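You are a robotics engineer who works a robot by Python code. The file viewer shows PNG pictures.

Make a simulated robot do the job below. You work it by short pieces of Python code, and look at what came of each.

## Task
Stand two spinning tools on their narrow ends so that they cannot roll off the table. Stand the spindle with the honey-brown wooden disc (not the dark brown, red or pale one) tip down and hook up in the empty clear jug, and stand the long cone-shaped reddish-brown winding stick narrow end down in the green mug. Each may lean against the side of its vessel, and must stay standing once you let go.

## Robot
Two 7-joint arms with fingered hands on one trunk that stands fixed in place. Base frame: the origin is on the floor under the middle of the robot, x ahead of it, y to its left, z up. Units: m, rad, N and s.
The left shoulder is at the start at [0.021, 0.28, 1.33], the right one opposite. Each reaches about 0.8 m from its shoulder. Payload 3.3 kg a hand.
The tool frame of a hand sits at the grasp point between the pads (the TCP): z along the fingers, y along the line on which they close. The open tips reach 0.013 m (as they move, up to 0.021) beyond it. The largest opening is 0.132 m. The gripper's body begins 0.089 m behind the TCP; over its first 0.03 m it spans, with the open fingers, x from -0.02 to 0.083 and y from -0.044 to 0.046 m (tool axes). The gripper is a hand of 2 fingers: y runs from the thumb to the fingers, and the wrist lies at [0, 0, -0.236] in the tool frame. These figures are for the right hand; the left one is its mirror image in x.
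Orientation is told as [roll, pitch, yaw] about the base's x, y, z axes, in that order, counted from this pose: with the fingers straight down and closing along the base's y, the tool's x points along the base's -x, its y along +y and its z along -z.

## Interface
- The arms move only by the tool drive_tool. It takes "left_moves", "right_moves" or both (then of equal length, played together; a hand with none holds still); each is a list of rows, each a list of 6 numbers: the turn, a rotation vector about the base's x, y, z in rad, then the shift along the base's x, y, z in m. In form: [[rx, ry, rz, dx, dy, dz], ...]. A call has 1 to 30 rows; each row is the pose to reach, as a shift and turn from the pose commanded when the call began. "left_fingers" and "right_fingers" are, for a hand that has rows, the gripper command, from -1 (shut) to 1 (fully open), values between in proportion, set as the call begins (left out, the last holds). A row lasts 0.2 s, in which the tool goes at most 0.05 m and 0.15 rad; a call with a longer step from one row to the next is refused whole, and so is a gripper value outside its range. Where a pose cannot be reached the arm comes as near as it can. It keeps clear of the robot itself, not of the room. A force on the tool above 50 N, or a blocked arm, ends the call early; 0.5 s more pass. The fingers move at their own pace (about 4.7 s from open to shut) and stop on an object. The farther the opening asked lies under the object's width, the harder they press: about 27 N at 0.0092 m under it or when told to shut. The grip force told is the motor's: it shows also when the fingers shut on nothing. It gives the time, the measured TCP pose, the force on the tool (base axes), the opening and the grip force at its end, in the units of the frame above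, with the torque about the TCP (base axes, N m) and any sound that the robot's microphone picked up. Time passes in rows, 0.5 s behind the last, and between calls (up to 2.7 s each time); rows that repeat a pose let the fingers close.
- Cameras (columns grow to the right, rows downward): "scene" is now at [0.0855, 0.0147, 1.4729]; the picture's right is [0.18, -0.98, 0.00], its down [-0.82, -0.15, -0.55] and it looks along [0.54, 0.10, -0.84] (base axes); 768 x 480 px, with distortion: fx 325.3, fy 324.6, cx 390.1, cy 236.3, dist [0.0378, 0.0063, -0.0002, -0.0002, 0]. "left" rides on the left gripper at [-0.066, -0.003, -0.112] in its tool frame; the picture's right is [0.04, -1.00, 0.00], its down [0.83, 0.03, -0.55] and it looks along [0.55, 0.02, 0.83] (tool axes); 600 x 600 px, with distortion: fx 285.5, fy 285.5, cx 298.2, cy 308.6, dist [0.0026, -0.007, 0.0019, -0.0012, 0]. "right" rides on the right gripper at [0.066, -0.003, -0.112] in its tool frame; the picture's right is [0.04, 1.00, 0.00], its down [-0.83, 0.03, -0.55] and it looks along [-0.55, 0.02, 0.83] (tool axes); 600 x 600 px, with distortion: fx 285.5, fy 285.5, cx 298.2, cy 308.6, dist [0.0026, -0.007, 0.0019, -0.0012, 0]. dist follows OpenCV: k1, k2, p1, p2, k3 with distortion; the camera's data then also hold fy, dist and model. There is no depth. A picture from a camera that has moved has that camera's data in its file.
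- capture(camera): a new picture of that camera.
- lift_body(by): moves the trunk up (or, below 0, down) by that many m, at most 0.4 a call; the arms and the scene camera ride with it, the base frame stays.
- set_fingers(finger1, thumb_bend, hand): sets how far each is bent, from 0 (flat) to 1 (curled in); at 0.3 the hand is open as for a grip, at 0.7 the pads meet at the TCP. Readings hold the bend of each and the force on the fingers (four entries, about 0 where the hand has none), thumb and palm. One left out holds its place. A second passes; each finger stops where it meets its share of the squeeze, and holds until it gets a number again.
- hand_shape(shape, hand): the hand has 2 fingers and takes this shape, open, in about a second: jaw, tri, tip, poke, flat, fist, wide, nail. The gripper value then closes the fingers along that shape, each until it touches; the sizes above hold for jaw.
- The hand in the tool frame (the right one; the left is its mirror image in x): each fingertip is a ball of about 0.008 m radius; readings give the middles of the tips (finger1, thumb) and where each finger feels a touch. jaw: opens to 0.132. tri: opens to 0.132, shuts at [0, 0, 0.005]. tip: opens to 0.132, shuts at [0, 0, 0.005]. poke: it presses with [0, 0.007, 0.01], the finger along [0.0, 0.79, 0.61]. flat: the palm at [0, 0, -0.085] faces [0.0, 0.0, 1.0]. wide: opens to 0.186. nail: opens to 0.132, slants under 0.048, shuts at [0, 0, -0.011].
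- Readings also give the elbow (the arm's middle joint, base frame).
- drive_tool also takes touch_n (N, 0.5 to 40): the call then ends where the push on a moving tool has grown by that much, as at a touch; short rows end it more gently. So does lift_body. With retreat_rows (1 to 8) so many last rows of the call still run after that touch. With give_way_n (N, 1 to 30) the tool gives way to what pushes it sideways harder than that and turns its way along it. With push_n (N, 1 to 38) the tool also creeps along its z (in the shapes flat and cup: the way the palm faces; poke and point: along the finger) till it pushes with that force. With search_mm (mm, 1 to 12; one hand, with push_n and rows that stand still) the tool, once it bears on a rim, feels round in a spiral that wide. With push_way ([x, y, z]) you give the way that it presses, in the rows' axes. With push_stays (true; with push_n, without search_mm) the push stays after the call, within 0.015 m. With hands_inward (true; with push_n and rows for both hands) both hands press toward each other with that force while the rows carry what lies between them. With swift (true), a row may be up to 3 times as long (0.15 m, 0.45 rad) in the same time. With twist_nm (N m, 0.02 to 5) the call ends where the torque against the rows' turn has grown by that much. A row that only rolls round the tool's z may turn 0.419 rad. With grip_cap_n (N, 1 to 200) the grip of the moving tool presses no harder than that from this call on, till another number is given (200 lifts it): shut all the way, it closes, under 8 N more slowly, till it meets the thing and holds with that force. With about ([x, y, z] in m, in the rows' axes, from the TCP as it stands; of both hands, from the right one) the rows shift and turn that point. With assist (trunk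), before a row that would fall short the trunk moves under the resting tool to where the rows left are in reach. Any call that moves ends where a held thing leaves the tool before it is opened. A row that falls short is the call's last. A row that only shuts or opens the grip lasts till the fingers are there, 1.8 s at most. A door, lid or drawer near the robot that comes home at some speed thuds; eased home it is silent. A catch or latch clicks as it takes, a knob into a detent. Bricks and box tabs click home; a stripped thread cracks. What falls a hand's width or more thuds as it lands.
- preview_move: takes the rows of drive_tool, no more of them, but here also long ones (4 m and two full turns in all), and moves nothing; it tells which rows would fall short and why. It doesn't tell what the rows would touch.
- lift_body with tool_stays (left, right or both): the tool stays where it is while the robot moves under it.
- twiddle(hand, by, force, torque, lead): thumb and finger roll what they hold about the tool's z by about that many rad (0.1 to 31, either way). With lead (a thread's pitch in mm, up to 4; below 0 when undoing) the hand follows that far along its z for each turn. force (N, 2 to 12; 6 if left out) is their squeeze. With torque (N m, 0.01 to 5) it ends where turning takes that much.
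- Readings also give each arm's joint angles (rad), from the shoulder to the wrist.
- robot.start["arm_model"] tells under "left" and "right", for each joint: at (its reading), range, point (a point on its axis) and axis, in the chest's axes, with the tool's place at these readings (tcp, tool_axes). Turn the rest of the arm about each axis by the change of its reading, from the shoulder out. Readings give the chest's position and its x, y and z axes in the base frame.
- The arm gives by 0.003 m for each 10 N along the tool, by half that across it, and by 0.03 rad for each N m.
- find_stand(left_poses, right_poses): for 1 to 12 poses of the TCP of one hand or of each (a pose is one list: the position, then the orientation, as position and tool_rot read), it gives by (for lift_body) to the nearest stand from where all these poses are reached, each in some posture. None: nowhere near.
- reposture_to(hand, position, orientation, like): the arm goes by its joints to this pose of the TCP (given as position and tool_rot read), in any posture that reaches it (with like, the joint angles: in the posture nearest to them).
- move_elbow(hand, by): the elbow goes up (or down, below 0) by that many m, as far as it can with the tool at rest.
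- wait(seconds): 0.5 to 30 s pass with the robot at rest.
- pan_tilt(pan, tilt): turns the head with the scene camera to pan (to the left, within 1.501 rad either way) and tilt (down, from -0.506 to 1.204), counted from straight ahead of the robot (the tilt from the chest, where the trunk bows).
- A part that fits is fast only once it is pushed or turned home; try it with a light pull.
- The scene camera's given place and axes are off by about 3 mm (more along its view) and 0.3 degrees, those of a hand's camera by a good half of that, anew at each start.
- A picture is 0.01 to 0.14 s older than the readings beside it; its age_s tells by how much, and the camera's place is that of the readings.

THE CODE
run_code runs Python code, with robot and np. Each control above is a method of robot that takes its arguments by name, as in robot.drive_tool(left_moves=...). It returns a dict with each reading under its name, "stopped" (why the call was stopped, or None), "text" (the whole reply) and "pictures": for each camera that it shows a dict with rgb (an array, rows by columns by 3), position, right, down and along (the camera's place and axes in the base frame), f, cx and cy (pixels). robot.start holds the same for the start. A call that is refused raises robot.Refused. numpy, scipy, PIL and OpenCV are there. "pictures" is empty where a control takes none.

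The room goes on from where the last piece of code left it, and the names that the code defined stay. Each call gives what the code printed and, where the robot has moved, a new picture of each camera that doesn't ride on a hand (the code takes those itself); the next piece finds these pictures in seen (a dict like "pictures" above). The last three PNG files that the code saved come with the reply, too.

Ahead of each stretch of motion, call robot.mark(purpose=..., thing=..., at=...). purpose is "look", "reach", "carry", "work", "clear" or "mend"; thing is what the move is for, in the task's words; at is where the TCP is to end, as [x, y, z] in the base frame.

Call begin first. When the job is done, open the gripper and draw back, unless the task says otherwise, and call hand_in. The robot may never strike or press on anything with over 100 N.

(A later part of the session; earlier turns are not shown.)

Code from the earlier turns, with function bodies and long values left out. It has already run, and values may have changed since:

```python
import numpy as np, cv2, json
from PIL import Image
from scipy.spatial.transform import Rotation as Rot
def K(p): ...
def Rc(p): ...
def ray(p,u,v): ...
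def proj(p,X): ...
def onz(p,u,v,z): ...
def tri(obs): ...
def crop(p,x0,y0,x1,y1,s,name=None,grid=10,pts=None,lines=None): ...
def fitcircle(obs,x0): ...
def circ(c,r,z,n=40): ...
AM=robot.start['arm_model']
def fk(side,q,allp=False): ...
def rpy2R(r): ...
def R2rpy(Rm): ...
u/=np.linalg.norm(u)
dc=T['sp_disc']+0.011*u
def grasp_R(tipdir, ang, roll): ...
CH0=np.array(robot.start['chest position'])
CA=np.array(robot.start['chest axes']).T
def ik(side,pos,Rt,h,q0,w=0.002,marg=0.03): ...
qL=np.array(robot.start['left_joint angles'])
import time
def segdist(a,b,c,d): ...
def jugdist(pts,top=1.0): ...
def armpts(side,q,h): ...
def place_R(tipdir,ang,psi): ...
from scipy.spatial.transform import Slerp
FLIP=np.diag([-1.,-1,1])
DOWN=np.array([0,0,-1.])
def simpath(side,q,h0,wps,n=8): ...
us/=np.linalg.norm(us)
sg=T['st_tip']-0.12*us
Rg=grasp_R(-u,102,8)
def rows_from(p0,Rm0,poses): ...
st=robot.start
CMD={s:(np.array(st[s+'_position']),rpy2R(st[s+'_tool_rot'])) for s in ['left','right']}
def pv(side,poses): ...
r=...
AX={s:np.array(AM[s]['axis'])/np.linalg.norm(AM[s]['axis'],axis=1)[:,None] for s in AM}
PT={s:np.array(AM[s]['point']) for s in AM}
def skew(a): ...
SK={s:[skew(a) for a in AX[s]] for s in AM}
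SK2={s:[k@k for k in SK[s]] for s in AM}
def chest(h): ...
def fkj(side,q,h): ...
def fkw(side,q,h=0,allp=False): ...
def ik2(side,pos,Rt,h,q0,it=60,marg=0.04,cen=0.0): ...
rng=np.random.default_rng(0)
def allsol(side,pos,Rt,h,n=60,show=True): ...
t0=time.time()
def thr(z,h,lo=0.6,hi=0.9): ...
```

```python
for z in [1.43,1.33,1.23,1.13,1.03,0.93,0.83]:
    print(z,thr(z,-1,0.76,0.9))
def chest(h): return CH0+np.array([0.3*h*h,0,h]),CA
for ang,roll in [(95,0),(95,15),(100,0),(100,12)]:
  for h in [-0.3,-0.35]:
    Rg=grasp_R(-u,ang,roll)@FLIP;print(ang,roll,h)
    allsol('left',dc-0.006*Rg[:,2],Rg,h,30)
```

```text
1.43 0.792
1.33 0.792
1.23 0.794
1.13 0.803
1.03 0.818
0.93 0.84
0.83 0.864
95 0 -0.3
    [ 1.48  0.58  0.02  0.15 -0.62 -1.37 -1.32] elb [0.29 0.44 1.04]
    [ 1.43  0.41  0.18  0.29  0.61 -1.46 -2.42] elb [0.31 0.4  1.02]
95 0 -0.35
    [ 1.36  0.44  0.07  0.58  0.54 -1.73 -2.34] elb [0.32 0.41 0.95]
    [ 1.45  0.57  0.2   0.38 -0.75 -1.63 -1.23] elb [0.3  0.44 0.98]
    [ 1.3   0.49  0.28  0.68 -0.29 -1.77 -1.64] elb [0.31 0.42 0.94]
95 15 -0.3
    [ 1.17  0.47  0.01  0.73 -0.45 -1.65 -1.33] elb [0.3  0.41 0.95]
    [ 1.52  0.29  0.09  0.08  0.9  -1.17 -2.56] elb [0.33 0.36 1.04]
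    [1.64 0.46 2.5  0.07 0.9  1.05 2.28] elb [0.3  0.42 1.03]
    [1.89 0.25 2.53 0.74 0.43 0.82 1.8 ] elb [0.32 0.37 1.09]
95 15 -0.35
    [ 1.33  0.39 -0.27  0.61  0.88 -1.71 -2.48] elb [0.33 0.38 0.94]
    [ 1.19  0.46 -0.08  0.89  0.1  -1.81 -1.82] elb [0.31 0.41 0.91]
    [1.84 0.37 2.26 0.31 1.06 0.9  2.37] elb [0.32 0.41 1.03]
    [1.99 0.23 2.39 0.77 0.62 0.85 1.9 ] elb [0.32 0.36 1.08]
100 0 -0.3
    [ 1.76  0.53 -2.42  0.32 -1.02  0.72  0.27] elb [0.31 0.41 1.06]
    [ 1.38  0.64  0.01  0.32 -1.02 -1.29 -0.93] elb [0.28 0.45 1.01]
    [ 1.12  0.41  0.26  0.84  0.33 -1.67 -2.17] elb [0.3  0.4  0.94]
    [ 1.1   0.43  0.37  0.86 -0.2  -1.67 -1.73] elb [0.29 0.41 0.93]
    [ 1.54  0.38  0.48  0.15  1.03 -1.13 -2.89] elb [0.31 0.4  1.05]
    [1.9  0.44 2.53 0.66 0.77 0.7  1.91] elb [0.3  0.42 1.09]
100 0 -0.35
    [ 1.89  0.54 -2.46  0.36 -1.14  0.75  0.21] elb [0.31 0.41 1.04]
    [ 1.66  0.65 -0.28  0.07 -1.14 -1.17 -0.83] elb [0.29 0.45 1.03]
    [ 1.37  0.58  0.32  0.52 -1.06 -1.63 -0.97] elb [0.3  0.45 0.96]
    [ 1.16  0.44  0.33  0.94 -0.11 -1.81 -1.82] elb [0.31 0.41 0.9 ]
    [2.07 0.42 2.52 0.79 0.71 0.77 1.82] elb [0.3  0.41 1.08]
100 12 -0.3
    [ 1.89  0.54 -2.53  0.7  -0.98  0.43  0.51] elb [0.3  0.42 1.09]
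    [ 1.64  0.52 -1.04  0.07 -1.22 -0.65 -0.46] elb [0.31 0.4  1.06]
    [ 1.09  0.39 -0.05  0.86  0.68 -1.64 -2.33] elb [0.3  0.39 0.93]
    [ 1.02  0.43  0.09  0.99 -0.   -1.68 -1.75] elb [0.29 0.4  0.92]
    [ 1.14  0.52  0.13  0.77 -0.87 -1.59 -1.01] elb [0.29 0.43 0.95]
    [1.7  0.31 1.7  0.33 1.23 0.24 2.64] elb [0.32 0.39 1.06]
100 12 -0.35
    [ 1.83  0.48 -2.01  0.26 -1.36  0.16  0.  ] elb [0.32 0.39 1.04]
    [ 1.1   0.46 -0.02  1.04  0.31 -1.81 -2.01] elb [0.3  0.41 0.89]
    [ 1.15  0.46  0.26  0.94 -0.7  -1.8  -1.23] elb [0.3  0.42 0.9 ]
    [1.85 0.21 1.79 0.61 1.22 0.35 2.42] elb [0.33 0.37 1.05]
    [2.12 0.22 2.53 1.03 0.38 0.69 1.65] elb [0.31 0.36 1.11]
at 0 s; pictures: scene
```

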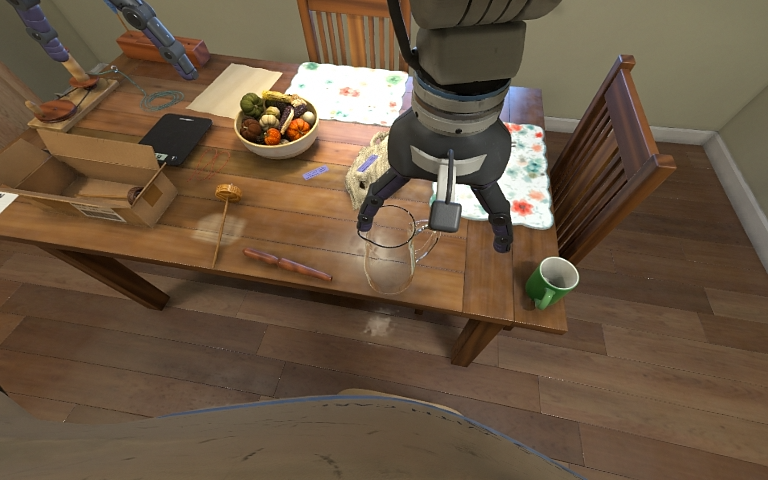

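```python
def simpath(side,q,h0,wps,n=12,cen=0.05):
    p,Rm=fkw(side,q,h0)
    for name,pos,Rt,h in wps:
        sl=Slerp([0,1],Rot.from_matrix([Rm,Rt]));em=0;jd=9
        for t in np.linspace(0,1,n+1)[1:]:
            hh=h0+(h-h0)*t
            q,e=ik2(side,p+(pos-p)*t,sl(t).as_matrix(),hh,q,cen=cen);em=max(em,e);jd=min(jd,jugdist(armpts(side,q,hh)))
        print('  ',name,'turn',round(Rot.from_matrix(Rt@Rm.T).magnitude(),2),'err',round(em,4),round(e,4),q.round(2),'elb',fkw(side,q,h,True)[2][3].round(2),'jug',round(jd,3))
        p,Rm,h0=np.array(pos),Rt,h
    return q
Rg=grasp_R(-u,100,6)@FLIP;Rpre=grasp_R(-u,108,6)@FLIP
H=-0.32
pre=dc-0.11*Rg[:,2];print(pre)
q0,e=ik2('left',pre-[0,0,H],Rpre,0,np.array([1.1,0.45,0,1,0,-1.7,-1.8]));print(q0,e)
for t in np.linspace(0,1,9):
    o=fkj('left',qL+(q0-qL)*t,0);print(o[0].round(2),o[1][:,2].round(2),o[2][3].round(2))
for H2 in [H,-0.2]:
    print(H2)
    simpath('left',q0,0,[('pre',pre,Rpre,H),('grasp',dc-0.006*Rg[:,2],Rg,H),
     ('up',dc+[-0.04,-0.03,0.12],grasp_R(-u,115,6)@FLIP,H),
     ('overjug',np.array([0.44,0.08,1.22]),place_R(DOWN,100,-65)@FLIP,H2),
     ('injug',np.array([0.44,0.08,0.98]),place_R(DOWN,95,-65)@FLIP,H2),
     ('back',np.array([0.40,0.17,1.02]),place_R(DOWN,85,-65)@FLIP,H2),
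     ('prest',sg+[0,0,0.10],grasp_R(us,80,0)@FLIP,H2),
     ('st',sg,grasp_R(us,80,0)@FLIP,H2),
     ('up',sg+[0,0,0.15],grasp_R(us,65,0)@FLIP,H2),
     ('up2',sg+[0,-0.08,0.4],place_R(DOWN,80,-70)@FLIP,H2),
     ('hand',np.array([0.41,-0.04,1.16]),place_R(DOWN,80,-70)@FLIP,H2)])
Rpark=place_R(DOWN,60,60);park=np.array([0.34,-0.18,1.42])
print(pv('right',[(park,Rpark)])['text'])
for x in [0.79,0.80,0.81,0.82]:
    print(x,pv('right',[(np.array([0.6,-0.28,1.25]),rpy2R([0,-1,0])),(np.array([x,-0.28,1.33]),rpy2R([0,-np.pi/2,0]))])['text'])
```

```text
[0.55589848 0.54008544 0.89359146]
[ 1.14356104  0.41235212  0.19951961  1.21226907  0.00903576 -1.9002203  -1.83949081] 1.2412383182432779e-05
[0.39 0.37 1.28] [ 0. -0. -1.] [0.19 0.25 1.56]
[0.44 0.49 1.26] [ 0.24  0.16 -0.96] [0.23 0.27 1.54]
[0.46 0.63 1.28] [ 0.38  0.47 -0.8 ] [0.26 0.3  1.5 ]
[0.45 0.74 1.35] [ 0.45  0.75 -0.49] [0.28 0.32 1.46]
[0.46 0.79 1.44] [ 0.55  0.82 -0.14] [0.29 0.34 1.42]
[0.51 0.75 1.51] [0.74 0.67 0.05] [0.3  0.36 1.38]
[0.58 0.67 1.48] [ 0.91  0.4  -0.08] [0.3  0.37 1.33]
[0.61 0.58 1.36] [ 0.85  0.2  -0.49] [0.29 0.39 1.29]
[0.56 0.54 1.21] [ 0.43  0.19 -0.88] [0.27 0.4  1.24]
-0.32
   pre turn 0.0 err 0.0097 0.0097 [ 1.07  0.41  0.26  1.36  0.   -1.97 -1.86] elb [0.29 0.4  0.91] jug 0.299
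   grasp turn 0.14 err 0.0052 0.0 [ 1.08  0.43  0.23  0.97 -0.09 -1.73 -1.77] elb [0.29 0.41 0.91] jug 0.299
   up turn 0.26 err 0.0118 0.0118 [ 0.99  0.37  0.32  1.57  0.   -1.97 -1.88] elb [0.29 0.39 0.88] jug 0.288
   overjug turn 1.76 err 0.1052 0.083 [ 1.22 -0.36 -0.31  2.31  1.43 -1.97 -2.64] elb [0.31 0.17 0.94] jug 0.1
   injug turn 0.09 err 0.0907 0.0907 [ 0.61 -0.36 -0.4   2.47  1.43 -1.97 -2.96] elb [0.23 0.17 0.81] jug 0.019
   back turn 0.17 err 0.1445 0.1445 [ 0.67 -0.25 -0.35  2.47  1.43 -1.97 -2.96] elb [0.24 0.2  0.81] jug 0.018
   prest turn 2.75 err 0.23 0.23 [ 0.42  0.93 -0.88  2.47  1.43 -1.97 -0.36] elb [0.15 0.5  0.84] jug 0.038
   st turn 0.0 err 0.225 0.1753 [ 0.28  0.9  -0.86  2.47  1.43 -1.97 -0.39] elb [0.12 0.5  0.83] jug 0.224
   up turn 0.26 err 0.282 0.282 [ 0.34  0.77 -0.68  2.47  1.43 -1.97 -0.38] elb [0.15 0.47 0.81] jug 0.201
   up2 turn 2.85 err 0.2656 0.237 [ 0.93 -0.09 -0.25  2.47  1.43 -1.97 -2.77] elb [0.3  0.25 0.86] jug 0.114
   hand turn 0.0 err 0.2221 0.0806 [ 1.17 -0.36 -0.68  2.22  1.43 -1.97 -2.49] elb [0.3  0.16 0.93] jug 0.102
-0.2
   pre turn 0.0 err 0.0097 0.0097 [ 1.07  0.41  0.26  1.36  0.   -1.97 -1.86] elb [0.29 0.4  0.91] jug 0.299
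   grasp turn 0.14 err 0.0052 0.0 [ 1.08  0.43  0.23  0.97 -0.09 -1.73 -1.77] elb [0.29 0.41 0.91] jug 0.299
   up turn 0.26 err 0.0118 0.0118 [ 0.99  0.37  0.32  1.57  0.   -1.97 -1.88] elb [0.29 0.39 0.88] jug 0.288
   overjug turn 1.76 err 0.088 0.088 [ 0.83 -0.36 -0.32  2.47  1.43 -1.97 -2.96] elb [0.25 0.17 0.97] jug 0.134
   injug turn 0.09 err 0.1478 0.1478 [ 0.43 -0.36 -0.4   2.47  1.43 -1.97 -2.96] elb [0.17 0.17 0.9 ] jug 0.081
   back turn 0.17 err 0.1461 0.1416 [ 0.5  -0.12 -0.43  2.47  1.43 -1.97 -2.96] elb [0.19 0.23 0.89] jug 0.073
   prest turn 2.75 err 0.1364 0.1364 [ 0.35 -0.11  0.35  1.84 -0.17 -1.97 -0.29] elb [0.16 0.26 0.87] jug 0.072
   st turn 0.0 err 0.1296 0.0559 [ 0.41 -0.07  0.38  1.63 -0.17 -1.97 -0.31] elb [0.17 0.27 0.87] jug 0.196
   up turn 0.26 err 0.1894 0.1894 [ 0.49 -0.24  0.54  1.75 -0.17 -1.97 -0.37] elb [0.19 0.23 0.89] jug 0.179
   up2 turn 2.85 err 0.2131 0.2131 [ 0.73 -0.11 -0.29  2.47  1.43 -1.97 -2.96] elb [0.24 0.24 0.93] jug 0.133
   hand turn 0.0 err 0.1985 0.0545 [ 0.84 -0.36 -0.66  2.28  1.43 -1.97 -2.79] elb [0.24 0.16 0.97] jug 0.13
every row is in reach
right fingertips at the last pose, as now bent (base frame): [[0.276, -0.142, 1.417], [0.405, -0.215, 1.417]]
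0.79 every row is in reach
right fingertips at the last pose, as now bent (base frame): [[0.793, -0.208, 1.33], [0.794, -0.356, 1.33]]
0.8 every row is in reach
right fingertips at the last pose, as now bent (base frame): [[0.803, -0.208, 1.33], [0.804, -0.356, 1.33]]
0.81 every row is in reach
right fingertips at the last pose, as now bent (base frame): [[0.813, -0.208, 1.33], [0.814, -0.356, 1.33]]
0.82 every row is in reach
right fingertips at the last pose, as now bent (base frame): [[0.823, -0.208, 1.33], [0.824, -0.356, 1.33]]
at 0 s; pictures: scene
```

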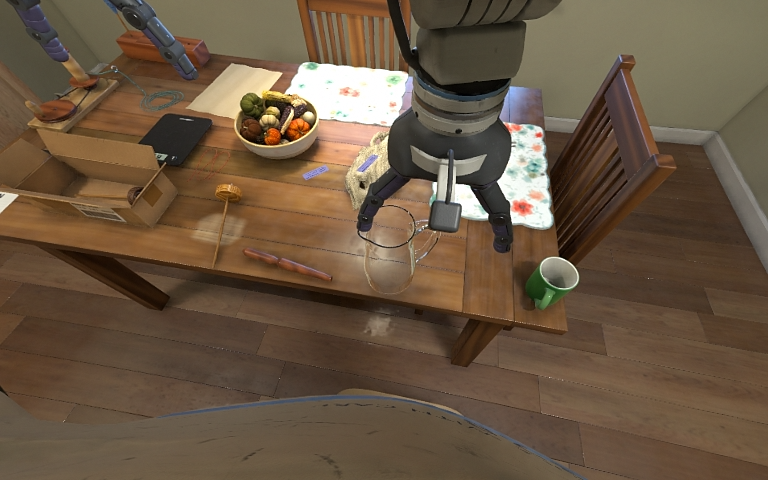

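```python
H=-0.33
Rg=grasp_R(-u,100,10)@FLIP;Rpre=grasp_R(-u,106,10)@FLIP
pre=dc-0.11*Rg[:,2];print(pre)
q0,e=ik2('left',pre-[0,0,H],Rpre,0,np.array([2.1,0.5,-2.3,0.7,-1.1,0.5,0.4]));print(q0,e)
pre0=pre-[0.03,0.01,H]
q0,e=ik2('left',pre0,Rpre,0,np.array([2.1,0.5,-2.3,0.7,-1.1,0.5,0.4]));print(q0,e)
for t in np.linspace(0,1,9):
    o=fkj('left',qL+(q0-qL)*t,0);print(o[0].round(2),o[1][:,2].round(2),o[2][3].round(2))
def wps(H2): return [('pre',pre,Rpre,H),('grasp',dc-0.006*Rg[:,2],Rg,H),
     ('up',dc+[-0.05,-0.03,0.12],grasp_R(-u,115,6)@FLIP,H),
     ('overjug',np.array([0.44,0.08,1.22]),place_R(DOWN,100,-65)@FLIP,H2),
     ('injug',np.array([0.44,0.08,0.98]),place_R(DOWN,95,-65)@FLIP,H2),
     ('back',np.array([0.40,0.17,1.02]),place_R(DOWN,85,-65)@FLIP,H2),
     ('prest',sg+[0,0,0.10],grasp_R(us,80,0)@FLIP,H2),
     ('st',sg,grasp_R(us,80,0)@FLIP,H2),
     ('up',sg+[0,0,0.15],grasp_R(us,65,0)@FLIP,H2),
     ('up2',sg+[0,-0.08,0.4],place_R(DOWN,80,-70)@FLIP,H2),
     ('hand',np.array([0.41,-0.04,1.16]),place_R(DOWN,80,-70)@FLIP,H2)]
MY=np.diag([1.,-1,1])
def mirror(p,Rm,h): return MY@(np.array(p)-(chest(h)[0]-CH0)), MY@Rm@np.diag([-1.,1,1])
for H2 in [H,-0.2]:
    print(H2)
    simpath('left',q0,0,wps(H2))
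    print(pv('right',[mirror(p,Rm,h) for n,p,Rm,h in wps(H2)[:8]])['text'])
```

```text
[0.55760128 0.53279193 0.89255342]
[ 2.17892361  0.59346965 -2.34777502  0.83639408 -1.23048589  0.31328516  0.40935077] 2.252515373941901e-05
[ 2.25488693  0.73693358 -2.22677012  1.11995733 -1.32132763  0.14538324  0.50198907] 2.5960402015137805e-05
[0.39 0.37 1.28] [ 0. -0. -1.] [0.19 0.25 1.56]
[0.31 0.62 1.37] [ 0.05  0.45 -0.89] [0.19 0.29 1.57]
[0.09 0.75 1.53] [-0.33  0.77 -0.55] [0.19 0.32 1.57]
[-0.13  0.64  1.73] [-0.82  0.57 -0.04] [0.18 0.34 1.56]
[-0.15  0.36  1.89] [-0.9  -0.11  0.42] [0.19 0.36 1.56]
[0.08 0.1  1.92] [-0.36 -0.76  0.53] [0.2  0.38 1.54]
[0.41 0.05 1.75] [ 0.42 -0.9   0.16] [0.21 0.4  1.52]
[0.61 0.23 1.46] [ 0.78 -0.42 -0.47] [0.21 0.43 1.5 ]
[0.53 0.52 1.22] [ 0.38  0.25 -0.89] [0.21 0.46 1.46]
-0.33
   pre turn 0.0 err 0.0 0.0 [ 2.2   0.77 -2.1   1.07 -1.39  0.07  0.42] elb [0.24 0.47 1.12] jug 0.353
   grasp turn 0.1 err 0.0001 0.0001 [ 1.84  0.54 -2.17  0.43 -1.25  0.3   0.16] elb [0.31 0.41 1.05] jug 0.3
   up turn 0.27 err 0.0 0.0 [ 2.23  1.04 -1.89  1.43 -1.41 -0.12  0.52] elb [0.19 0.52 1.1 ] jug 0.324
   overjug turn 1.76 err 0.0 0.0 [ 1.99  0.99 -1.35  2.05 -0.2   0.06  0.47] elb [0.22 0.51 1.08] jug 0.194
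   injug turn 0.09 err 0.0 0.0 [ 1.34  1.1  -1.51  2.26  0.13 -0.   -0.17] elb [0.21 0.53 0.97] jug 0.034
   back turn 0.17 err 0.0 0.0 [ 1.52  1.48 -1.29  2.34 -0.22  0.3   0.14] elb [0.11 0.57 1.01] jug 0.042
   prest turn 2.75 err 0.0235 0.0 [ 2.39  0.74 -2.21  1.65 -1.39  0.69  2.25] elb [0.22 0.46 1.16] jug 0.144
   st turn 0.0 err 0.0 0.0 [ 2.11  0.85 -2.11  1.76 -1.28  0.43  2.32] elb [0.24 0.48 1.1 ] jug 0.213
   up turn 0.26 err 0.0 0.0 [ 2.47  0.74 -2.33  1.41 -1.42  1.    2.  ] elb [0.21 0.46 1.17] jug 0.215
   up2 turn 2.85 err 0.0 0.0 [ 2.31  1.3  -1.54  1.72 -0.64  0.91  0.23] elb [0.13 0.55 1.07] jug 0.227
   hand turn 0.0 err 0.0 0.0 [ 2.11  0.61 -1.33  1.96 -0.55  0.05  0.61] elb [0.27 0.43 1.14] jug 0.176
every row is in reach
right fingertips at the last pose, as now bent (base frame): [[0.455, -0.326, 1.094], [0.309, -0.346, 1.093]]
-0.2
   pre turn 0.0 err 0.0 0.0 [ 2.2   0.77 -2.1   1.07 -1.39  0.07  0.42] elb [0.24 0.47 1.12] jug 0.353
   grasp turn 0.1 err 0.0001 0.0001 [ 1.84  0.54 -2.17  0.43 -1.25  0.3   0.16] elb [0.31 0.41 1.05] jug 0.3
   up turn 0.27 err 0.0 0.0 [ 2.23  1.04 -1.89  1.43 -1.41 -0.12  0.52] elb [0.19 0.52 1.1 ] jug 0.324
   overjug turn 1.76 err 0.0 0.0 [ 1.7   1.05 -1.56  2.17  0.11  0.01  0.12] elb [0.2  0.52 1.15] jug 0.194
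   injug turn 0.09 err 0.0 0.0 [ 1.06  0.97 -1.64  1.99  0.35  0.21 -0.46] elb [0.19 0.5  1.04] jug 0.034
   back turn 0.17 err 0.0 0.0 [ 1.13  1.39 -1.45  2.22  0.03  0.3  -0.29] elb [0.11 0.56 1.1 ] jug 0.042
   prest turn 2.75 err 0.0147 0.0 [ 2.03  0.79 -2.15  1.65 -1.19  0.41  2.28] elb [0.24 0.47 1.21] jug 0.144
   st turn 0.0 err 0.0 0.0 [ 1.65  0.81 -1.96  1.54 -1.15  0.19  2.18] elb [0.25 0.47 1.14] jug 0.213
   up turn 0.26 err 0.0 0.0 [ 1.99  0.9  -1.97  1.45 -1.35  0.64  2.03] elb [0.22 0.49 1.2 ] jug 0.215
   up2 turn 2.85 err 0.0 0.0 [ 1.95  1.44 -1.61  1.9  -0.4   0.8   0.04] elb [0.09 0.57 1.15] jug 0.227
   hand turn 0.0 err 0.0 0.0 [ 1.79  0.67 -1.46  2.12 -0.35 -0.16  0.31] elb [0.27 0.44 1.19] jug 0.176
every row is in reach
right fingertips at the last pose, as now bent (base frame): [[0.476, -0.326, 0.964], [0.33, -0.346, 0.963]]
at 0 s; pictures: scene
```

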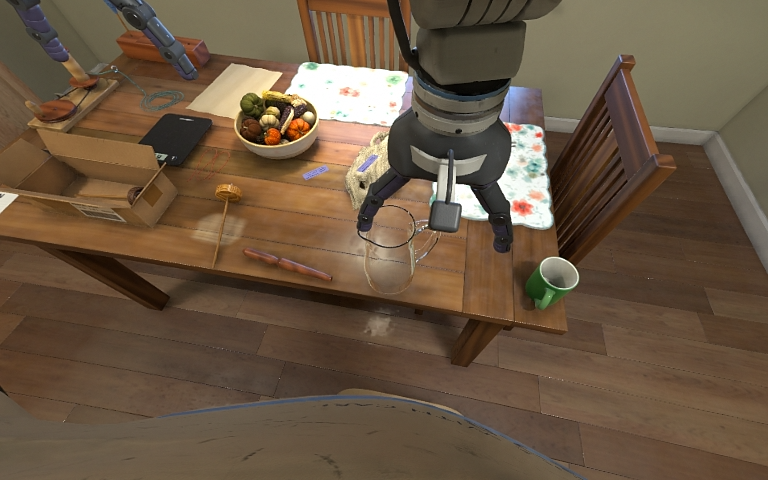

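```python
from scipy.interpolate import PchipInterpolator
LAST={'r':robot.start}
def show(r,sides=('left','right')):
    LAST['r']=r
    print('t',r.get('clock'),'stopped',r['stopped'])
    for s in sides:
        print(s,r[s+'_position'],r[s+'_tool_rot'],'F',r[s+'_force'],'M',r[s+'_wrist_torque'],'gap',r[s+'_finger_gap'],'grip',r[s+'_finger_force'],'\n   q',r[s+'_joint angles'],'elb',r[s+'_elbow'],'ff',r[s+'_finger forces'],'tips',r[s+'_fingertips'])
    for k in r:
        if k not in robot.start: print(k,':',r[k])
def meas(s,r=None):
    r=r or LAST['r'];return np.array(r[s+'_position']),rpy2R(r[s+'_tool_rot'])
def dense(side,wp,smooth=0.25):
    ps=[CMD[side]]+list(wp);out=[]
    for (p0,Ra),(p1,Rb) in zip(ps[:-1],ps[1:]):
        p0=np.array(p0);p1=np.array(p1)
        c=max(np.linalg.norm(p1-p0)/0.05,Rot.from_matrix(Rb@Ra.T).magnitude()/0.15);n=max(2,int(c*30))
        t=np.arange(n)/n;Q=Slerp([0,1],Rot.from_matrix([Ra,Rb]))(t).as_quat()
        out.append(np.c_[p0+(p1-p0)*t[:,None],Q])
    mn=min(len(o) for o in out)
    out.append(np.r_[ps[-1][0],Rot.from_matrix(ps[-1][1]).as_quat()][None]);A=np.vstack(out)
    for i in range(1,len(A)):
        if A[i,3:]@A[i-1,3:]<0:A[i,3:]*=-1
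    if len(wp)>1 and smooth:
        w=min(45,max(1,int(mn*2*smooth)));B=A.copy()
        for i in range(len(A)):
            k=min(w,i,len(A)-1-i);B[i]=A[i-k:i+k+1].mean(0)
        A=B
    Rr=Rot.from_quat(A[:,3:])
    c=np.r_[0,np.cumsum(np.maximum(np.linalg.norm(np.diff(A[:,:3],axis=0),axis=1)/0.05,(Rr[1:]*Rr[:-1].inv()).magnitude()/0.15)+1e-9)]
    return A[:,:3],Rr,c
def ease(n):
    k=np.arange(n)+0.5;v=np.minimum(1,np.minimum(k,n-k)/2.5);return np.cumsum(v)/v.sum()
def plan(left=None,right=None,speed=0.8,n=None):
    D={s:dense(s,w) for s,w in (('left',left),('right',right)) if w}
    cm=max(d[2][-1] for d in D.values());m=n or 1
    while np.diff(np.r_[0,ease(m)]).max()*cm>speed:m+=1
    out={}
    for s,(Pp,Rr,c) in D.items():
        x=np.clip(ease(m)*c[-1],0,c[-1]);Rs=Slerp(c,Rr)(x).as_matrix()
        out[s]=[(np.array([np.interp(a,c,Pp[:,j]) for j in range(3)]),Rs[i]) for i,a in enumerate(x)]
    return out
def prev(pl): 
    r=robot.preview_move(**{s+'_moves':rows_from(*CMD[s],pl[s]) for s in pl});return r['text']
def run(pl,check=True,**kw):
    if check:
        t=prev(pl)
        if 'every row is in reach' not in t: raise RuntimeError(t)
    r=robot.drive_tool(**{s+'_moves':rows_from(*CMD[s],pl[s]) for s in pl},**kw)
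    show(r,tuple(pl))
    for s in pl: CMD[s]=pl[s][-1] if not r['stopped'] else meas(s)
    return r
def cap(c): return robot.capture(camera=c)['pictures'][c]
robot.mark(purpose='clear',thing='clear jug (right hand out of the way, ready for the winding stick)',at=park.tolist())
pl=plan(right=[(park,Rpark)]);print(len(pl['right']));r=run(pl)
S1=cap('scene')
pre0=np.array([0.535,0.528,1.235])
q0,e=ik2('left',pre0,Rpre,0,np.array([2.2,0.7,-2.2,1.0,-1.25,0.2,0.45]));print(q0,e)
robot.mark(purpose='reach',thing='spindle with the honey-brown disc',at=pre0.tolist())
try:
    r=robot.reposture_to(hand='left',position=pre0.tolist(),orientation=R2rpy(Rpre).tolist(),like=q0.tolist());show(r);CMD['left']=(pre0,Rpre)
except robot.Refused as ex: print('refused',ex)
```

```text
15
t 4.2 stopped None
right [0.3393, -0.1828, 1.4192] [0.004, -1.049, 1.047] F [-0.5, -0.1, 0.5] M [0.0, -0.02, 0.02] gap 0.1317 grip 0.1 
   q [2.449, 1.199, -1.45, 2.162, -0.937, 0.595, 0.572] elb [0.1029, -0.5412, 1.4332] ff [0.0, 0.1, 0.0, 0.1, 0.1, 0.1] tips [[0.0007, 0.0736, 0.0055], [0.0001, -0.0741, 0.0054]]
right joints allow a turn about the tool's z of : [2.443, -3.491]
[ 2.24604721  0.68761146 -2.23748726  0.99938607 -1.33081207  0.1931899   0.43303324] 2.0254660588146392e-05
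refused it found no way there; nothing moved
at 4 s; pictures: scene
```

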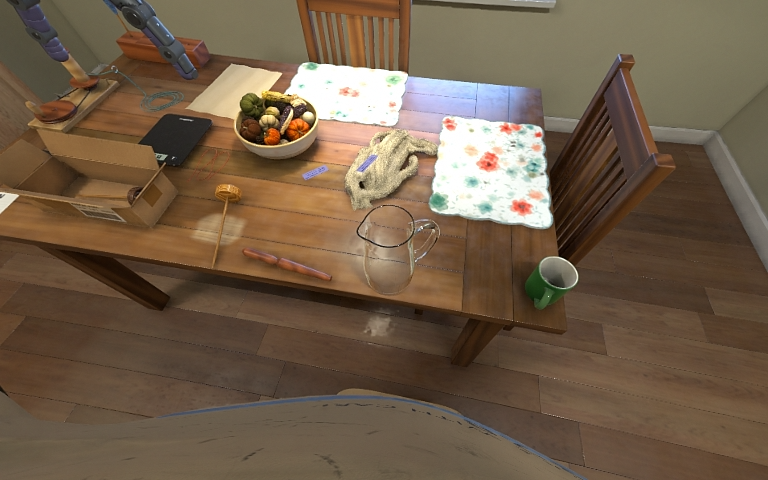

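```python
from scipy.optimize import minimize
def leg(qa,qb,n=13):
    O=[fkj('left',qa+(qb-qa)*t,0) for t in np.linspace(0,1,n)];Pp=np.array([o[0] for o in O])
    a,b=Pp[0],Pp[-1];t=np.clip((Pp-a)@(b-a)/max((b-a)@(b-a),1e-9),0,1)
    dev=np.linalg.norm(Pp-(a+t[:,None]*(b-a)),axis=1).max();sink=min(a[2],b[2])-Pp[:,2].min()
    return dev,sink,np.linalg.norm(np.diff(Pp,axis=0),axis=1).sum(),Pp
rg=np.array(AM['left']['range'])
def cost(x):
    qs=[qL]+list(x.reshape(-1,7))+[q0];c=0
    for a,b in zip(qs[:-1],qs[1:]):
        d,s,l,Pp=leg(a,b);c+=l+300*max(0,d-0.16)**2+300*max(0,s-0.02)**2+0.02*np.abs(b-a).max()+300*max(0,1.12-Pp[:,2].min())**2
    return c
res=[]
for x0 in ([1.6,0.3,0.6,0.2,0.5,-0.6,-0.6],[1.5,0.3,0,0.3,0,-1,-0.4],[1.8,0.3,1.5,0.1,1,0,-0.6],[1.5,0.1,-0.8,0.1,0,0,-0.6]):
    s=minimize(cost,np.array(x0,float),bounds=list(zip(rg[:,0]+0.2,rg[:,1]-0.2)),method='L-BFGS-B',options={'maxiter':40})
    res.append((s.fun,s.x));print(round(s.fun,3),s.x.round(2),np.round(leg(qL,s.x)[:3],3),np.round(leg(s.x,q0)[:3],3),fkj('left',s.x,0)[0].round(3))
qm=min(res,key=lambda a:a[0])[1]
print(leg(qL,qm)[3].round(2));print(leg(qm,q0)[3].round(2))
```

```text
2.101 [ 2.46  0.41  0.43  0.23  0.4  -1.29 -0.6 ] [0.168 0.    0.887] [0.172 0.    1.054] [0.53  0.534 1.708]
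1.683 [ 1.76  0.65  1.7   0.23 -0.43 -1.31 -0.4 ] [0.156 0.    0.737] [0.167 0.    0.808] [0.606 0.571 1.515]
1.538 [ 0.62  0.92  1.93  0.23 -1.23 -0.92 -0.6 ] [0.163 0.01  0.789] [0.162 0.    0.612] [0.44  0.735 1.139]
5.962 [ 0.29 -0.2  -0.75  0.67  1.27  1.35 -0.6 ] [0.267 0.    1.069] [0.201 0.    0.867] [0.418 0.07  1.119]
[[0.39 0.37 1.28]
 [0.44 0.43 1.23]
 [0.48 0.51 1.19]
 [0.5  0.6  1.16]
 [0.51 0.69 1.13]
 [0.5  0.77 1.13]
 [0.49 0.83 1.14]
 [0.48 0.87 1.16]
 [0.47 0.89 1.19]
 [0.47 0.88 1.2 ]
 [0.47 0.84 1.2 ]
 [0.46 0.79 1.18]
 [0.44 0.74 1.14]]
[[0.44 0.74 1.14]
 [0.48 0.71 1.16]
 [0.53 0.68 1.18]
 [0.57 0.64 1.21]
 [0.6  0.6  1.25]
 [0.62 0.55 1.28]
 [0.64 0.5  1.3 ]
 [0.65 0.46 1.31]
 [0.64 0.43 1.3 ]
 [0.63 0.42 1.29]
 [0.61 0.43 1.27]
 [0.58 0.47 1.25]
 [0.53 0.53 1.23]]
at 4 s; pictures: none, as the robot has not moved
```

```python
def cost3(x):
    qs=[qL]+list(x.reshape(-1,7))+[q0];c=0
    for a,b in zip(qs[:-1],qs[1:]):
        d,s,l,Pp=leg(a,b,9);c+=l+300*max(0,d-0.15)**2+300*max(0,s-0.02)**2+0.05*np.abs(b-a).max()+300*max(0,1.12-Pp[:,2].min())**2
    return c
res=[];t0=time.time()
for x0 in ([1.9,0.45,2.2,0.3,1.1,0.8,-0.8, 1.6,0.5,0,0.3,0,-1.3,-0.2],[1.8,0.4,1.2,0.2,1.2,0,-0.8, 1.6,0.55,-0.2,0.3,-0.8,-1.0,-0.2],[1.8,0.4,1.5,0.2,0.6,0,-0.8, 1.6,0.55,-1,0.2,-0.6,-0.2,-0.2]):
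    s=minimize(cost3,np.array(x0,float),bounds=list(zip(rg[:,0]+0.15,rg[:,1]-0.15))*2,method='L-BFGS-B',options={'maxiter':35,'maxfun':900})
    a,b=s.x.reshape(2,7);res.append((s.fun,s.x));print(round(s.fun,3),a.round(2),b.round(2),np.round(leg(qL,a)[:3],3),np.round(leg(a,b)[:3],3),np.round(leg(b,q0)[:3],3))
    for q in (a,b):o=fkj('left',q,0);print('    ',o[0].round(3),o[1][:,2].round(2))
print(time.time()-t0)
```

```text
1.056 [ 1.58  0.39  1.69  0.74  1.08 -1.43 -0.8 ] [ 1.39  0.23 -2.05  0.21 -0.18 -1.1  -0.2 ] [0.034 0.    0.343] [0.024 0.019 0.12 ] [0.041 0.001 0.225]
     [0.626 0.517 1.241] [ 0.93 -0.37 -0.03]
     [0.674 0.564 1.237] [0.49 0.85 0.2 ]
0.895 [ 1.41  0.43  1.43  0.74  1.32 -1.81 -0.8 ] [ 1.42  0.37 -1.47  0.73 -1.32 -1.84 -0.2 ] [0.05  0.    0.347] [0.008 0.003 0.031] [0.05  0.    0.133]
     [0.577 0.516 1.217] [ 0.89 -0.45 -0.03]
     [0.572 0.525 1.231] [0.3  0.95 0.13]
1.043 [ 1.41  0.45  2.13  0.32  0.05 -0.82 -0.8 ] [ 1.43  0.4  -2.19  0.38 -0.11 -0.87 -0.2 ] [0.026 0.007 0.451] [0.01  0.009 0.026] [0.011 0.    0.204]
     [0.71  0.587 1.215] [1.   0.   0.05]
     [0.703 0.592 1.214] [0.68 0.73 0.11]
7.657013416290283
at 4 s; pictures: none, as the robot has not moved
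```

```python
def leg2(qa,qb,n=9):
    O=[fkj('left',qa+(qb-qa)*t,0) for t in np.linspace(0,1,n)];Pp=np.array([o[0] for o in O])
    ang=sum(np.arccos(np.clip((np.trace(a[1]@b[1].T)-1)/2-1e-4,-1,1)) for a,b in zip(O[:-1],O[1:]))
    return np.linalg.norm(np.diff(Pp,axis=0),axis=1).sum(),ang,min(Pp[0,2],Pp[-1,2])-Pp[:,2].min()
def cost4(x):
    qs=[qL]+list(x.reshape(-1,7))+[q0];c=0
    for a,b in zip(qs[:-1],qs[1:]):
        l,an,s=leg2(a,b);c+=l+0.25*an+300*max(0,s-0.02)**2+0.03*np.abs(b-a).max()
    return c
lo=rg[:,0]+0.15;lo[3]=0.45
s=minimize(cost4,np.array([1.6,0.35,0.5,0.6,1.2,-1.5,-0.8,1.6,0.55,-0.5,0.6,-1.2,-1.5,0.2]),bounds=list(zip(lo,rg[:,1]-0.15))*2,method='L-BFGS-B',options={'maxiter':60,'maxfun':1500})
qa,qb=s.x.reshape(2,7);print(s.fun,qa.round(2),qb.round(2))
for a,b in ((qL,qa),(qa,qb),(qb,q0)):
    print(np.round(leg(a,b)[:3],3),np.round(leg2(a,b),2))
    for t in (0.33,0.66,1):o=fkj('left',a+(b-a)*t,0);print('    ',o[0].round(3),o[1][:,2].round(2),o[1][:,0].round(2),o[2][3].round(2))
```

```text
2.165941938944944 [ 1.29  0.35  1.02  0.94  1.32 -1.77 -2.06] [ 1.43  0.48 -0.5   0.73 -1.32 -1.6   0.52]
[0.068 0.    0.378] [0.38 2.   0.  ]
     [0.53  0.496 1.228] [ 0.54  0.04 -0.84] [-0.84  0.12 -0.53] [0.27 0.31 1.48]
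     [0.585 0.585 1.22 ] [ 0.84  0.07 -0.54] [-0.46  0.61 -0.64] [0.3  0.36 1.38]
     [0.565 0.539 1.174] [ 0.85 -0.32 -0.41] [ 0.13  0.89 -0.43] [0.28 0.4  1.27]
[0.051 0.    0.151] [0.15 1.67 0.  ]
     [0.589 0.556 1.218] [ 0.62 -0.13 -0.78] [ 0.18  0.98 -0.02] [0.28 0.41 1.29]
     [0.612 0.536 1.238] [ 0.44  0.3  -0.85] [0.24 0.87 0.43] [0.28 0.4  1.31]
     [0.584 0.531 1.196] [ 0.31  0.64 -0.7 ] [0.4  0.58 0.71] [0.29 0.4  1.32]
[0.109 0.    0.236] [0.24 1.08 0.  ]
     [0.64  0.488 1.265] [ 0.59  0.52 -0.62] [0.53 0.33 0.78] [0.28 0.41 1.38]
     [0.624 0.485 1.268] [ 0.61  0.38 -0.7 ] [0.71 0.13 0.69] [0.26 0.43 1.43]
     [0.535 0.528 1.235] [ 0.38  0.25 -0.89] [0.89 0.14 0.43] [0.22 0.45 1.47]
at 4 s; pictures: none, as the robot has not moved
```

```python
robot.mark(purpose='reach',thing='spindle with the honey-brown disc',at=pre0.tolist())
for q in (qa,qb,q0):
    p,Rm=fkw('left',q,0)
    r=robot.reposture_to(hand='left',position=p.tolist(),orientation=R2rpy(Rm).tolist(),like=q.tolist());show(r,('left',));CMD['left']=(p,Rm)
    if r['stopped'] or np.abs(np.array(r['left_joint angles'])-q).max()>0.7: print('off plan');break
print(r['chest position'],r['chest axes'])
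L1=cap('left');crop(L1,0,0,600,600,2,'a.png',grid=50)
```

```text
t 8.4 stopped None
left [0.5658, 0.5392, 1.1749] [1.092, -0.446, -1.715] F [-0.7, 0.6, 0.4] M [-0.02, 0.03, 0.0] gap 0.1318 grip 0.0 
   q [1.253, 0.34, 0.981, 1.007, 1.258, -1.829, -1.976] elb [0.2804, 0.3973, 1.2594] ff [0.0, 0.0, 0.1, 0.1, 0.0, 0.0] tips [[0.0003, 0.0739, 0.005], [-0.0001, -0.0748, 0.0053]]
t 11.5 stopped None
left [0.585, 0.5305, 1.1955] [-0.108, 0.795, -2.177] F [0.5, 0.2, 0.0] M [0.02, 0.01, -0.02] gap 0.1318 grip 0.1 
   q [1.372, 0.469, -0.37, 0.812, -1.29, -1.702, 0.442] elb [0.2856, 0.4026, 1.3031] ff [0.0, 0.0, 0.0, 0.0, 0.0, 0.2] tips [[0.0003, 0.0739, 0.005], [-0.0001, -0.0748, 0.0053]]
t 14.5 stopped None
left [0.5344, 0.5288, 1.2352] [-0.191, 0.444, -2.992] F [0.2, -1.0, 0.1] M [0.0, -0.01, -0.02] gap 0.1318 grip 0.2 
   q [2.29, 0.702, -2.286, 1.065, -1.309, 0.206, 0.473] elb [0.2113, 0.4528, 1.4718] ff [0.0, 0.1, 0.0, 0.1, 0.0, 0.1] tips [[0.0003, 0.0739, 0.005], [-0.0001, -0.0748, 0.0053]]
[0.0048, 0.0003, 1.3291] [[1.0, 0.0, -0.0072], [0.0, 1.0, -0.0001], [0.0072, 0.0001, 1.0]]
at 14 s; pictures: scene, a.png
```

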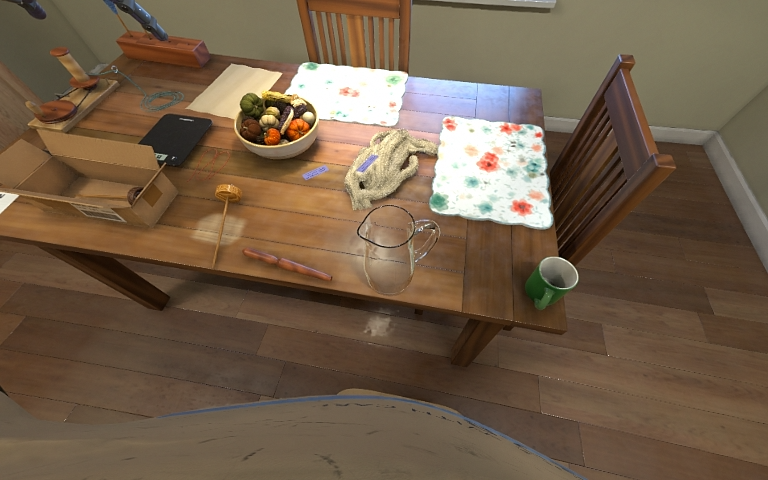

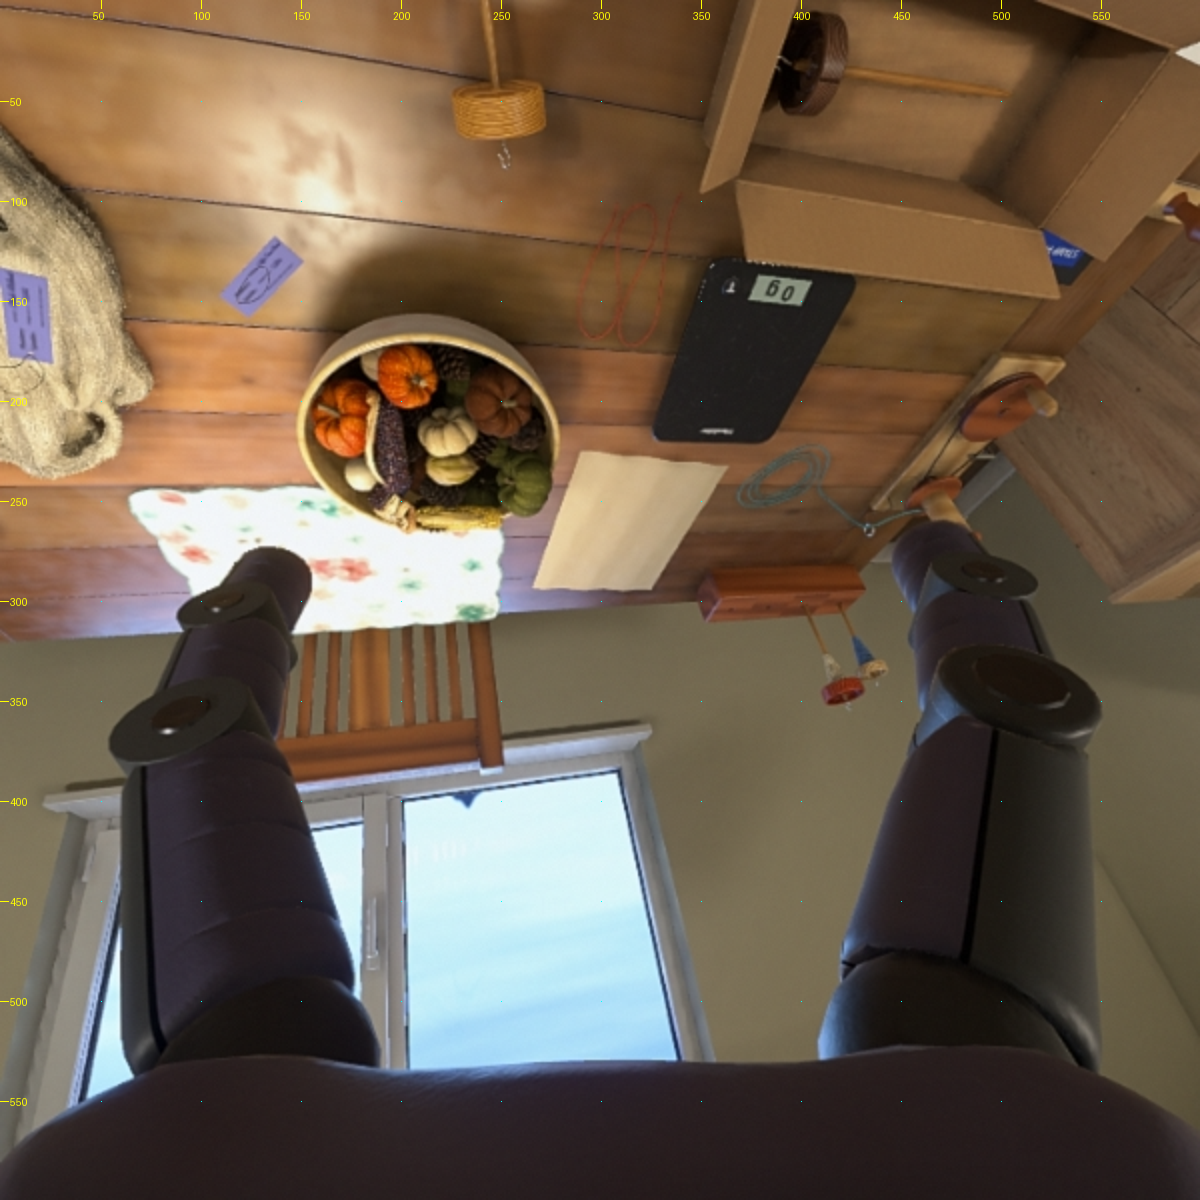

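```python
R1=cap('right')
robot.mark(purpose='reach',thing='spindle with the honey-brown disc',at=[0.535,0.528,0.905])
r=robot.lift_body(by=-0.33);show(r);print(r['chest position'],r['chest axes'],r['head pan, tilt'])
for s in CMD: CMD[s]=meas(s)
L2=cap('left');R2=cap('right');S2=cap('scene')
crop(L2,0,0,600,600,2,'a.png',grid=50);crop(R2,0,0,600,600,2,'b.png',grid=50)
print({k:v for k,v in S2.items() if k!='rgb'})
```

```text
t 19.1 stopped None
left [0.5346, 0.5294, 0.9058] [-0.195, 0.438, -2.99] F [-0.5, 0.1, 0.2] M [0.03, 0.0, 0.02] gap 0.1318 grip 0.1 
   q [2.382, 0.817, -2.059, 1.169, -1.47, 0.042, 0.461] elb [0.219, 0.4746, 1.1265] ff [0.0, 0.0, 0.1, 0.0, 0.1, 0.0] tips [[0.0003, 0.0739, 0.005], [-0.0001, -0.0748, 0.0053]]
right [0.3378, -0.1802, 1.0914] [0.002, -1.046, 1.049] F [-0.2, 0.3, -1.0] M [0.01, 0.02, 0.01] gap 0.1317 grip 0.0 
   q [2.061, 1.098, -0.658, 2.215, -1.312, 0.583, 0.614] elb [0.1783, -0.5321, 1.0714] ff [0.1, 0.0, 0.0, 0.0, 0.0, 0.0] tips [[0.0007, 0.0736, 0.0055], [0.0001, -0.0741, 0.0054]]
[0.0288, -0.0005, 1.0014] [[0.9923, 0.0, -0.1236], [0.0, 1.0, -0.0002], [0.1236, 0.0002, 0.9923]] [0.183, 0.986]
{'position': array([0.1212, 0.0131, 1.1413]), 'right': array([ 0.1827, -0.9832, -0.0005]), 'down': array([-0.8215, -0.1524, -0.5495]), 'along': array([ 0.5402,  0.1008, -0.8355]), 'f': 325.3, 'cx': 390.1, 'cy': 236.3, 'fy': 324.6, 'dist': array([ 0.0378,  0.0063, -0.0002, -0.0002,  0.    ]), 'model': 'radial', 'age_s': 0.033}
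at 19 s; pictures: scene, a.png, b.png
```

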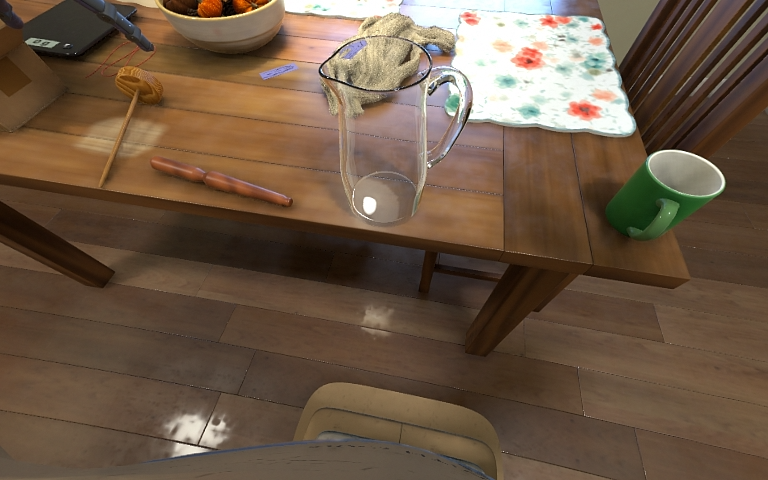

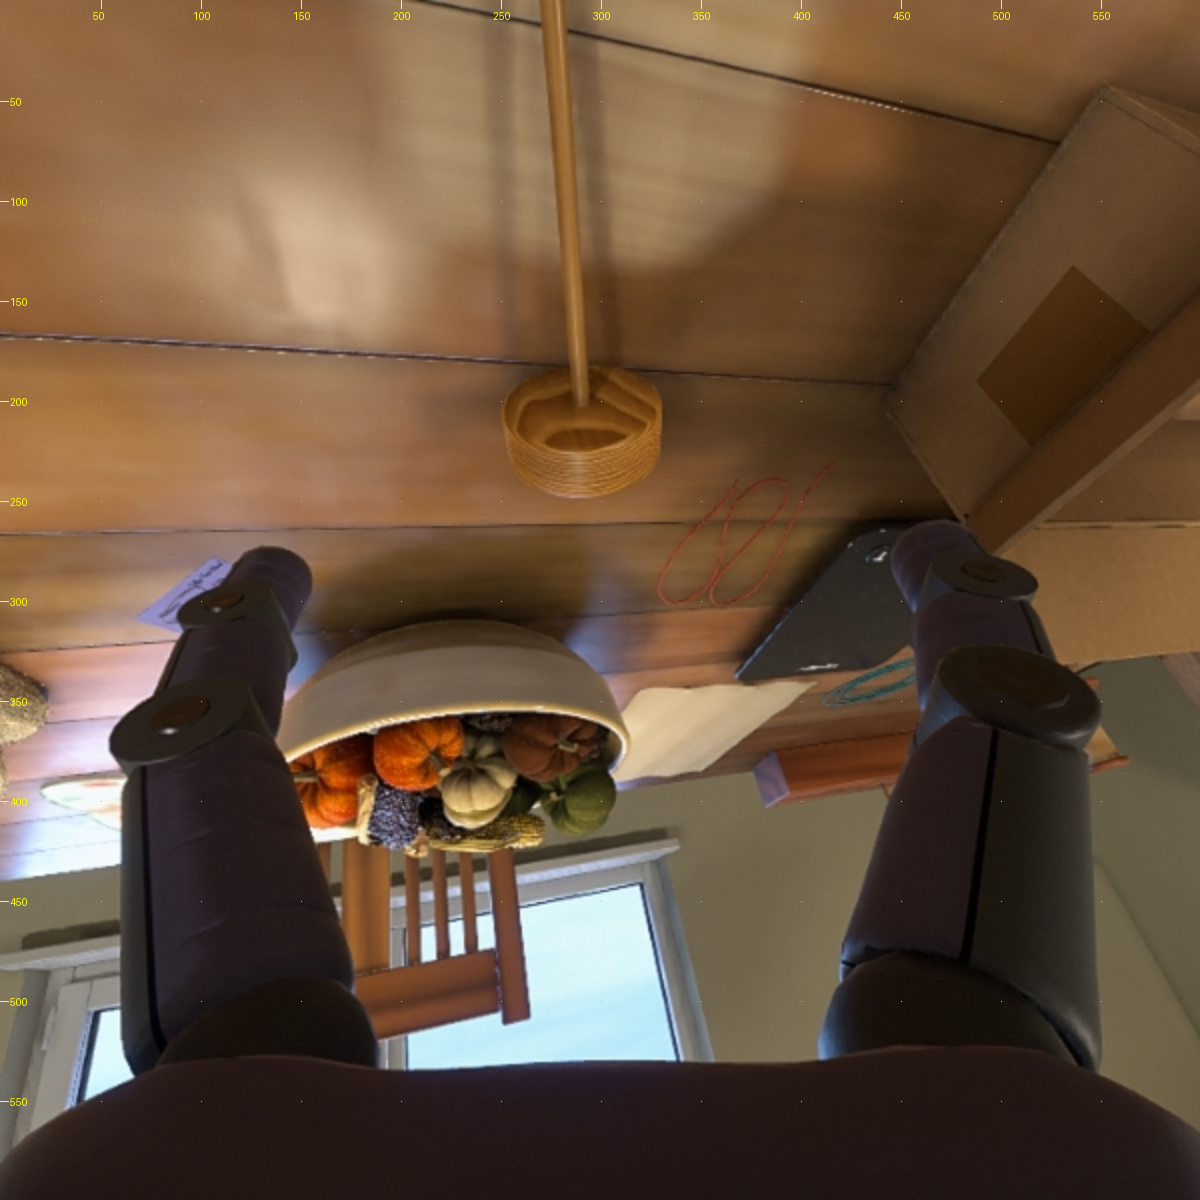

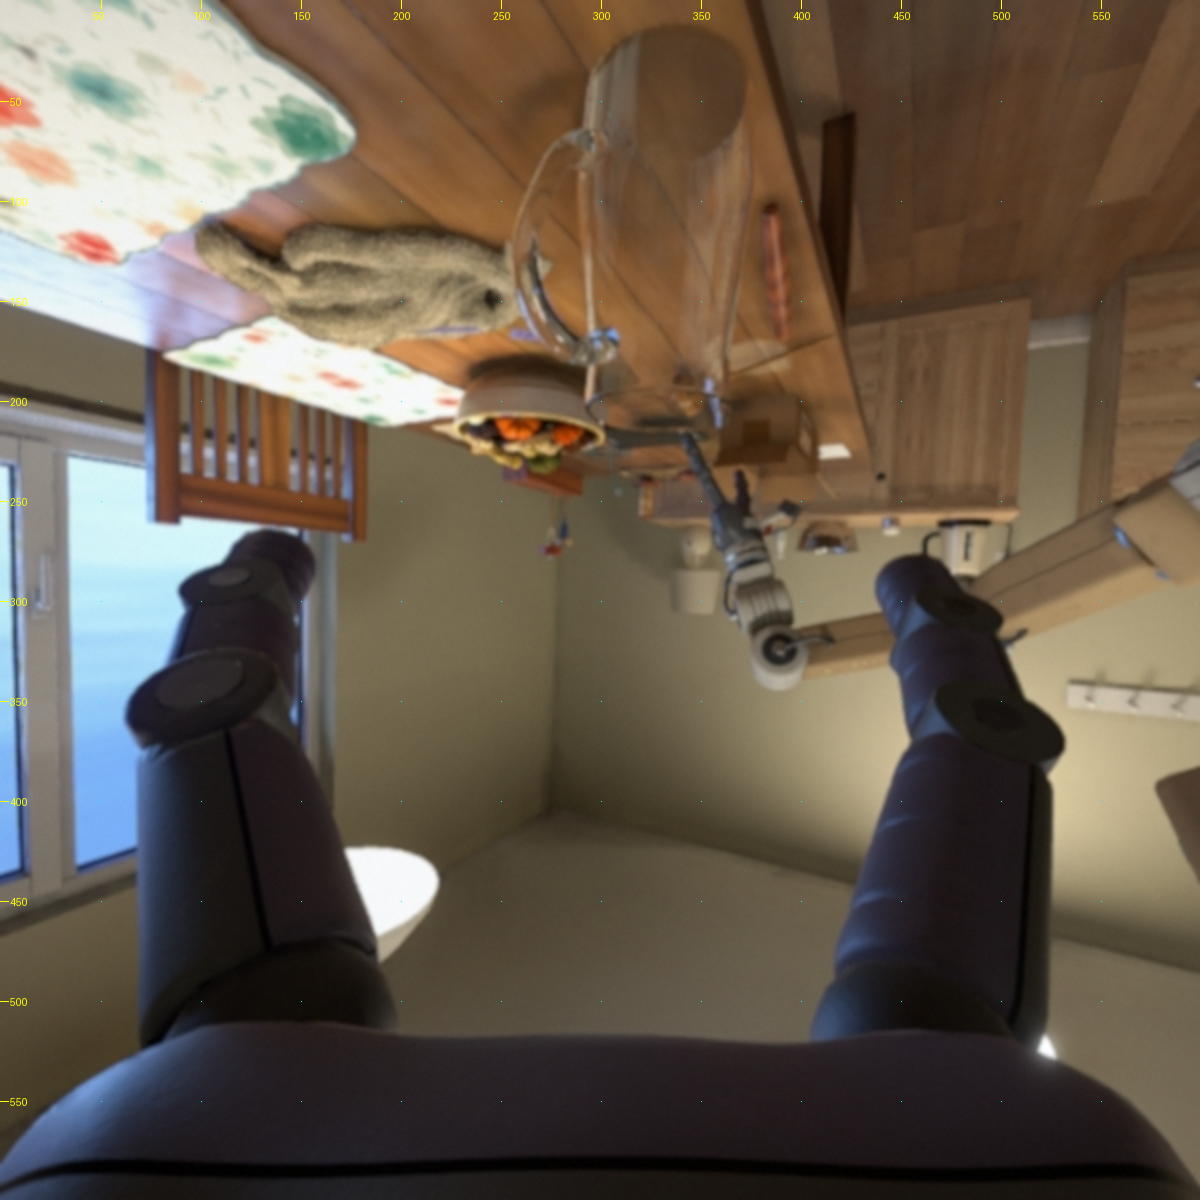

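```python
CHEST=(np.array(r['chest position']),np.array(r['chest axes']).T)
def side(ims,name):
    W=sum(i.width for i in ims);Hh=max(i.height for i in ims);o=Image.new('RGB',(W,Hh));x=0
    for i in ims:o.paste(i,(x,0));x+=i.width
    o.save(name)
side([crop(L2,240,165,340,260,9),crop(L1,215,20,285,95,10)],'a.png')
side([crop(S2,90,55,180,195,7),crop(S2,305,25,445,235,5)],'b.png')
side([crop(S2,595,140,735,295,6),crop(S2,140,145,305,220,6)],'c.png')
```

```text
at 19 s; pictures: a.png, b.png, c.png
```

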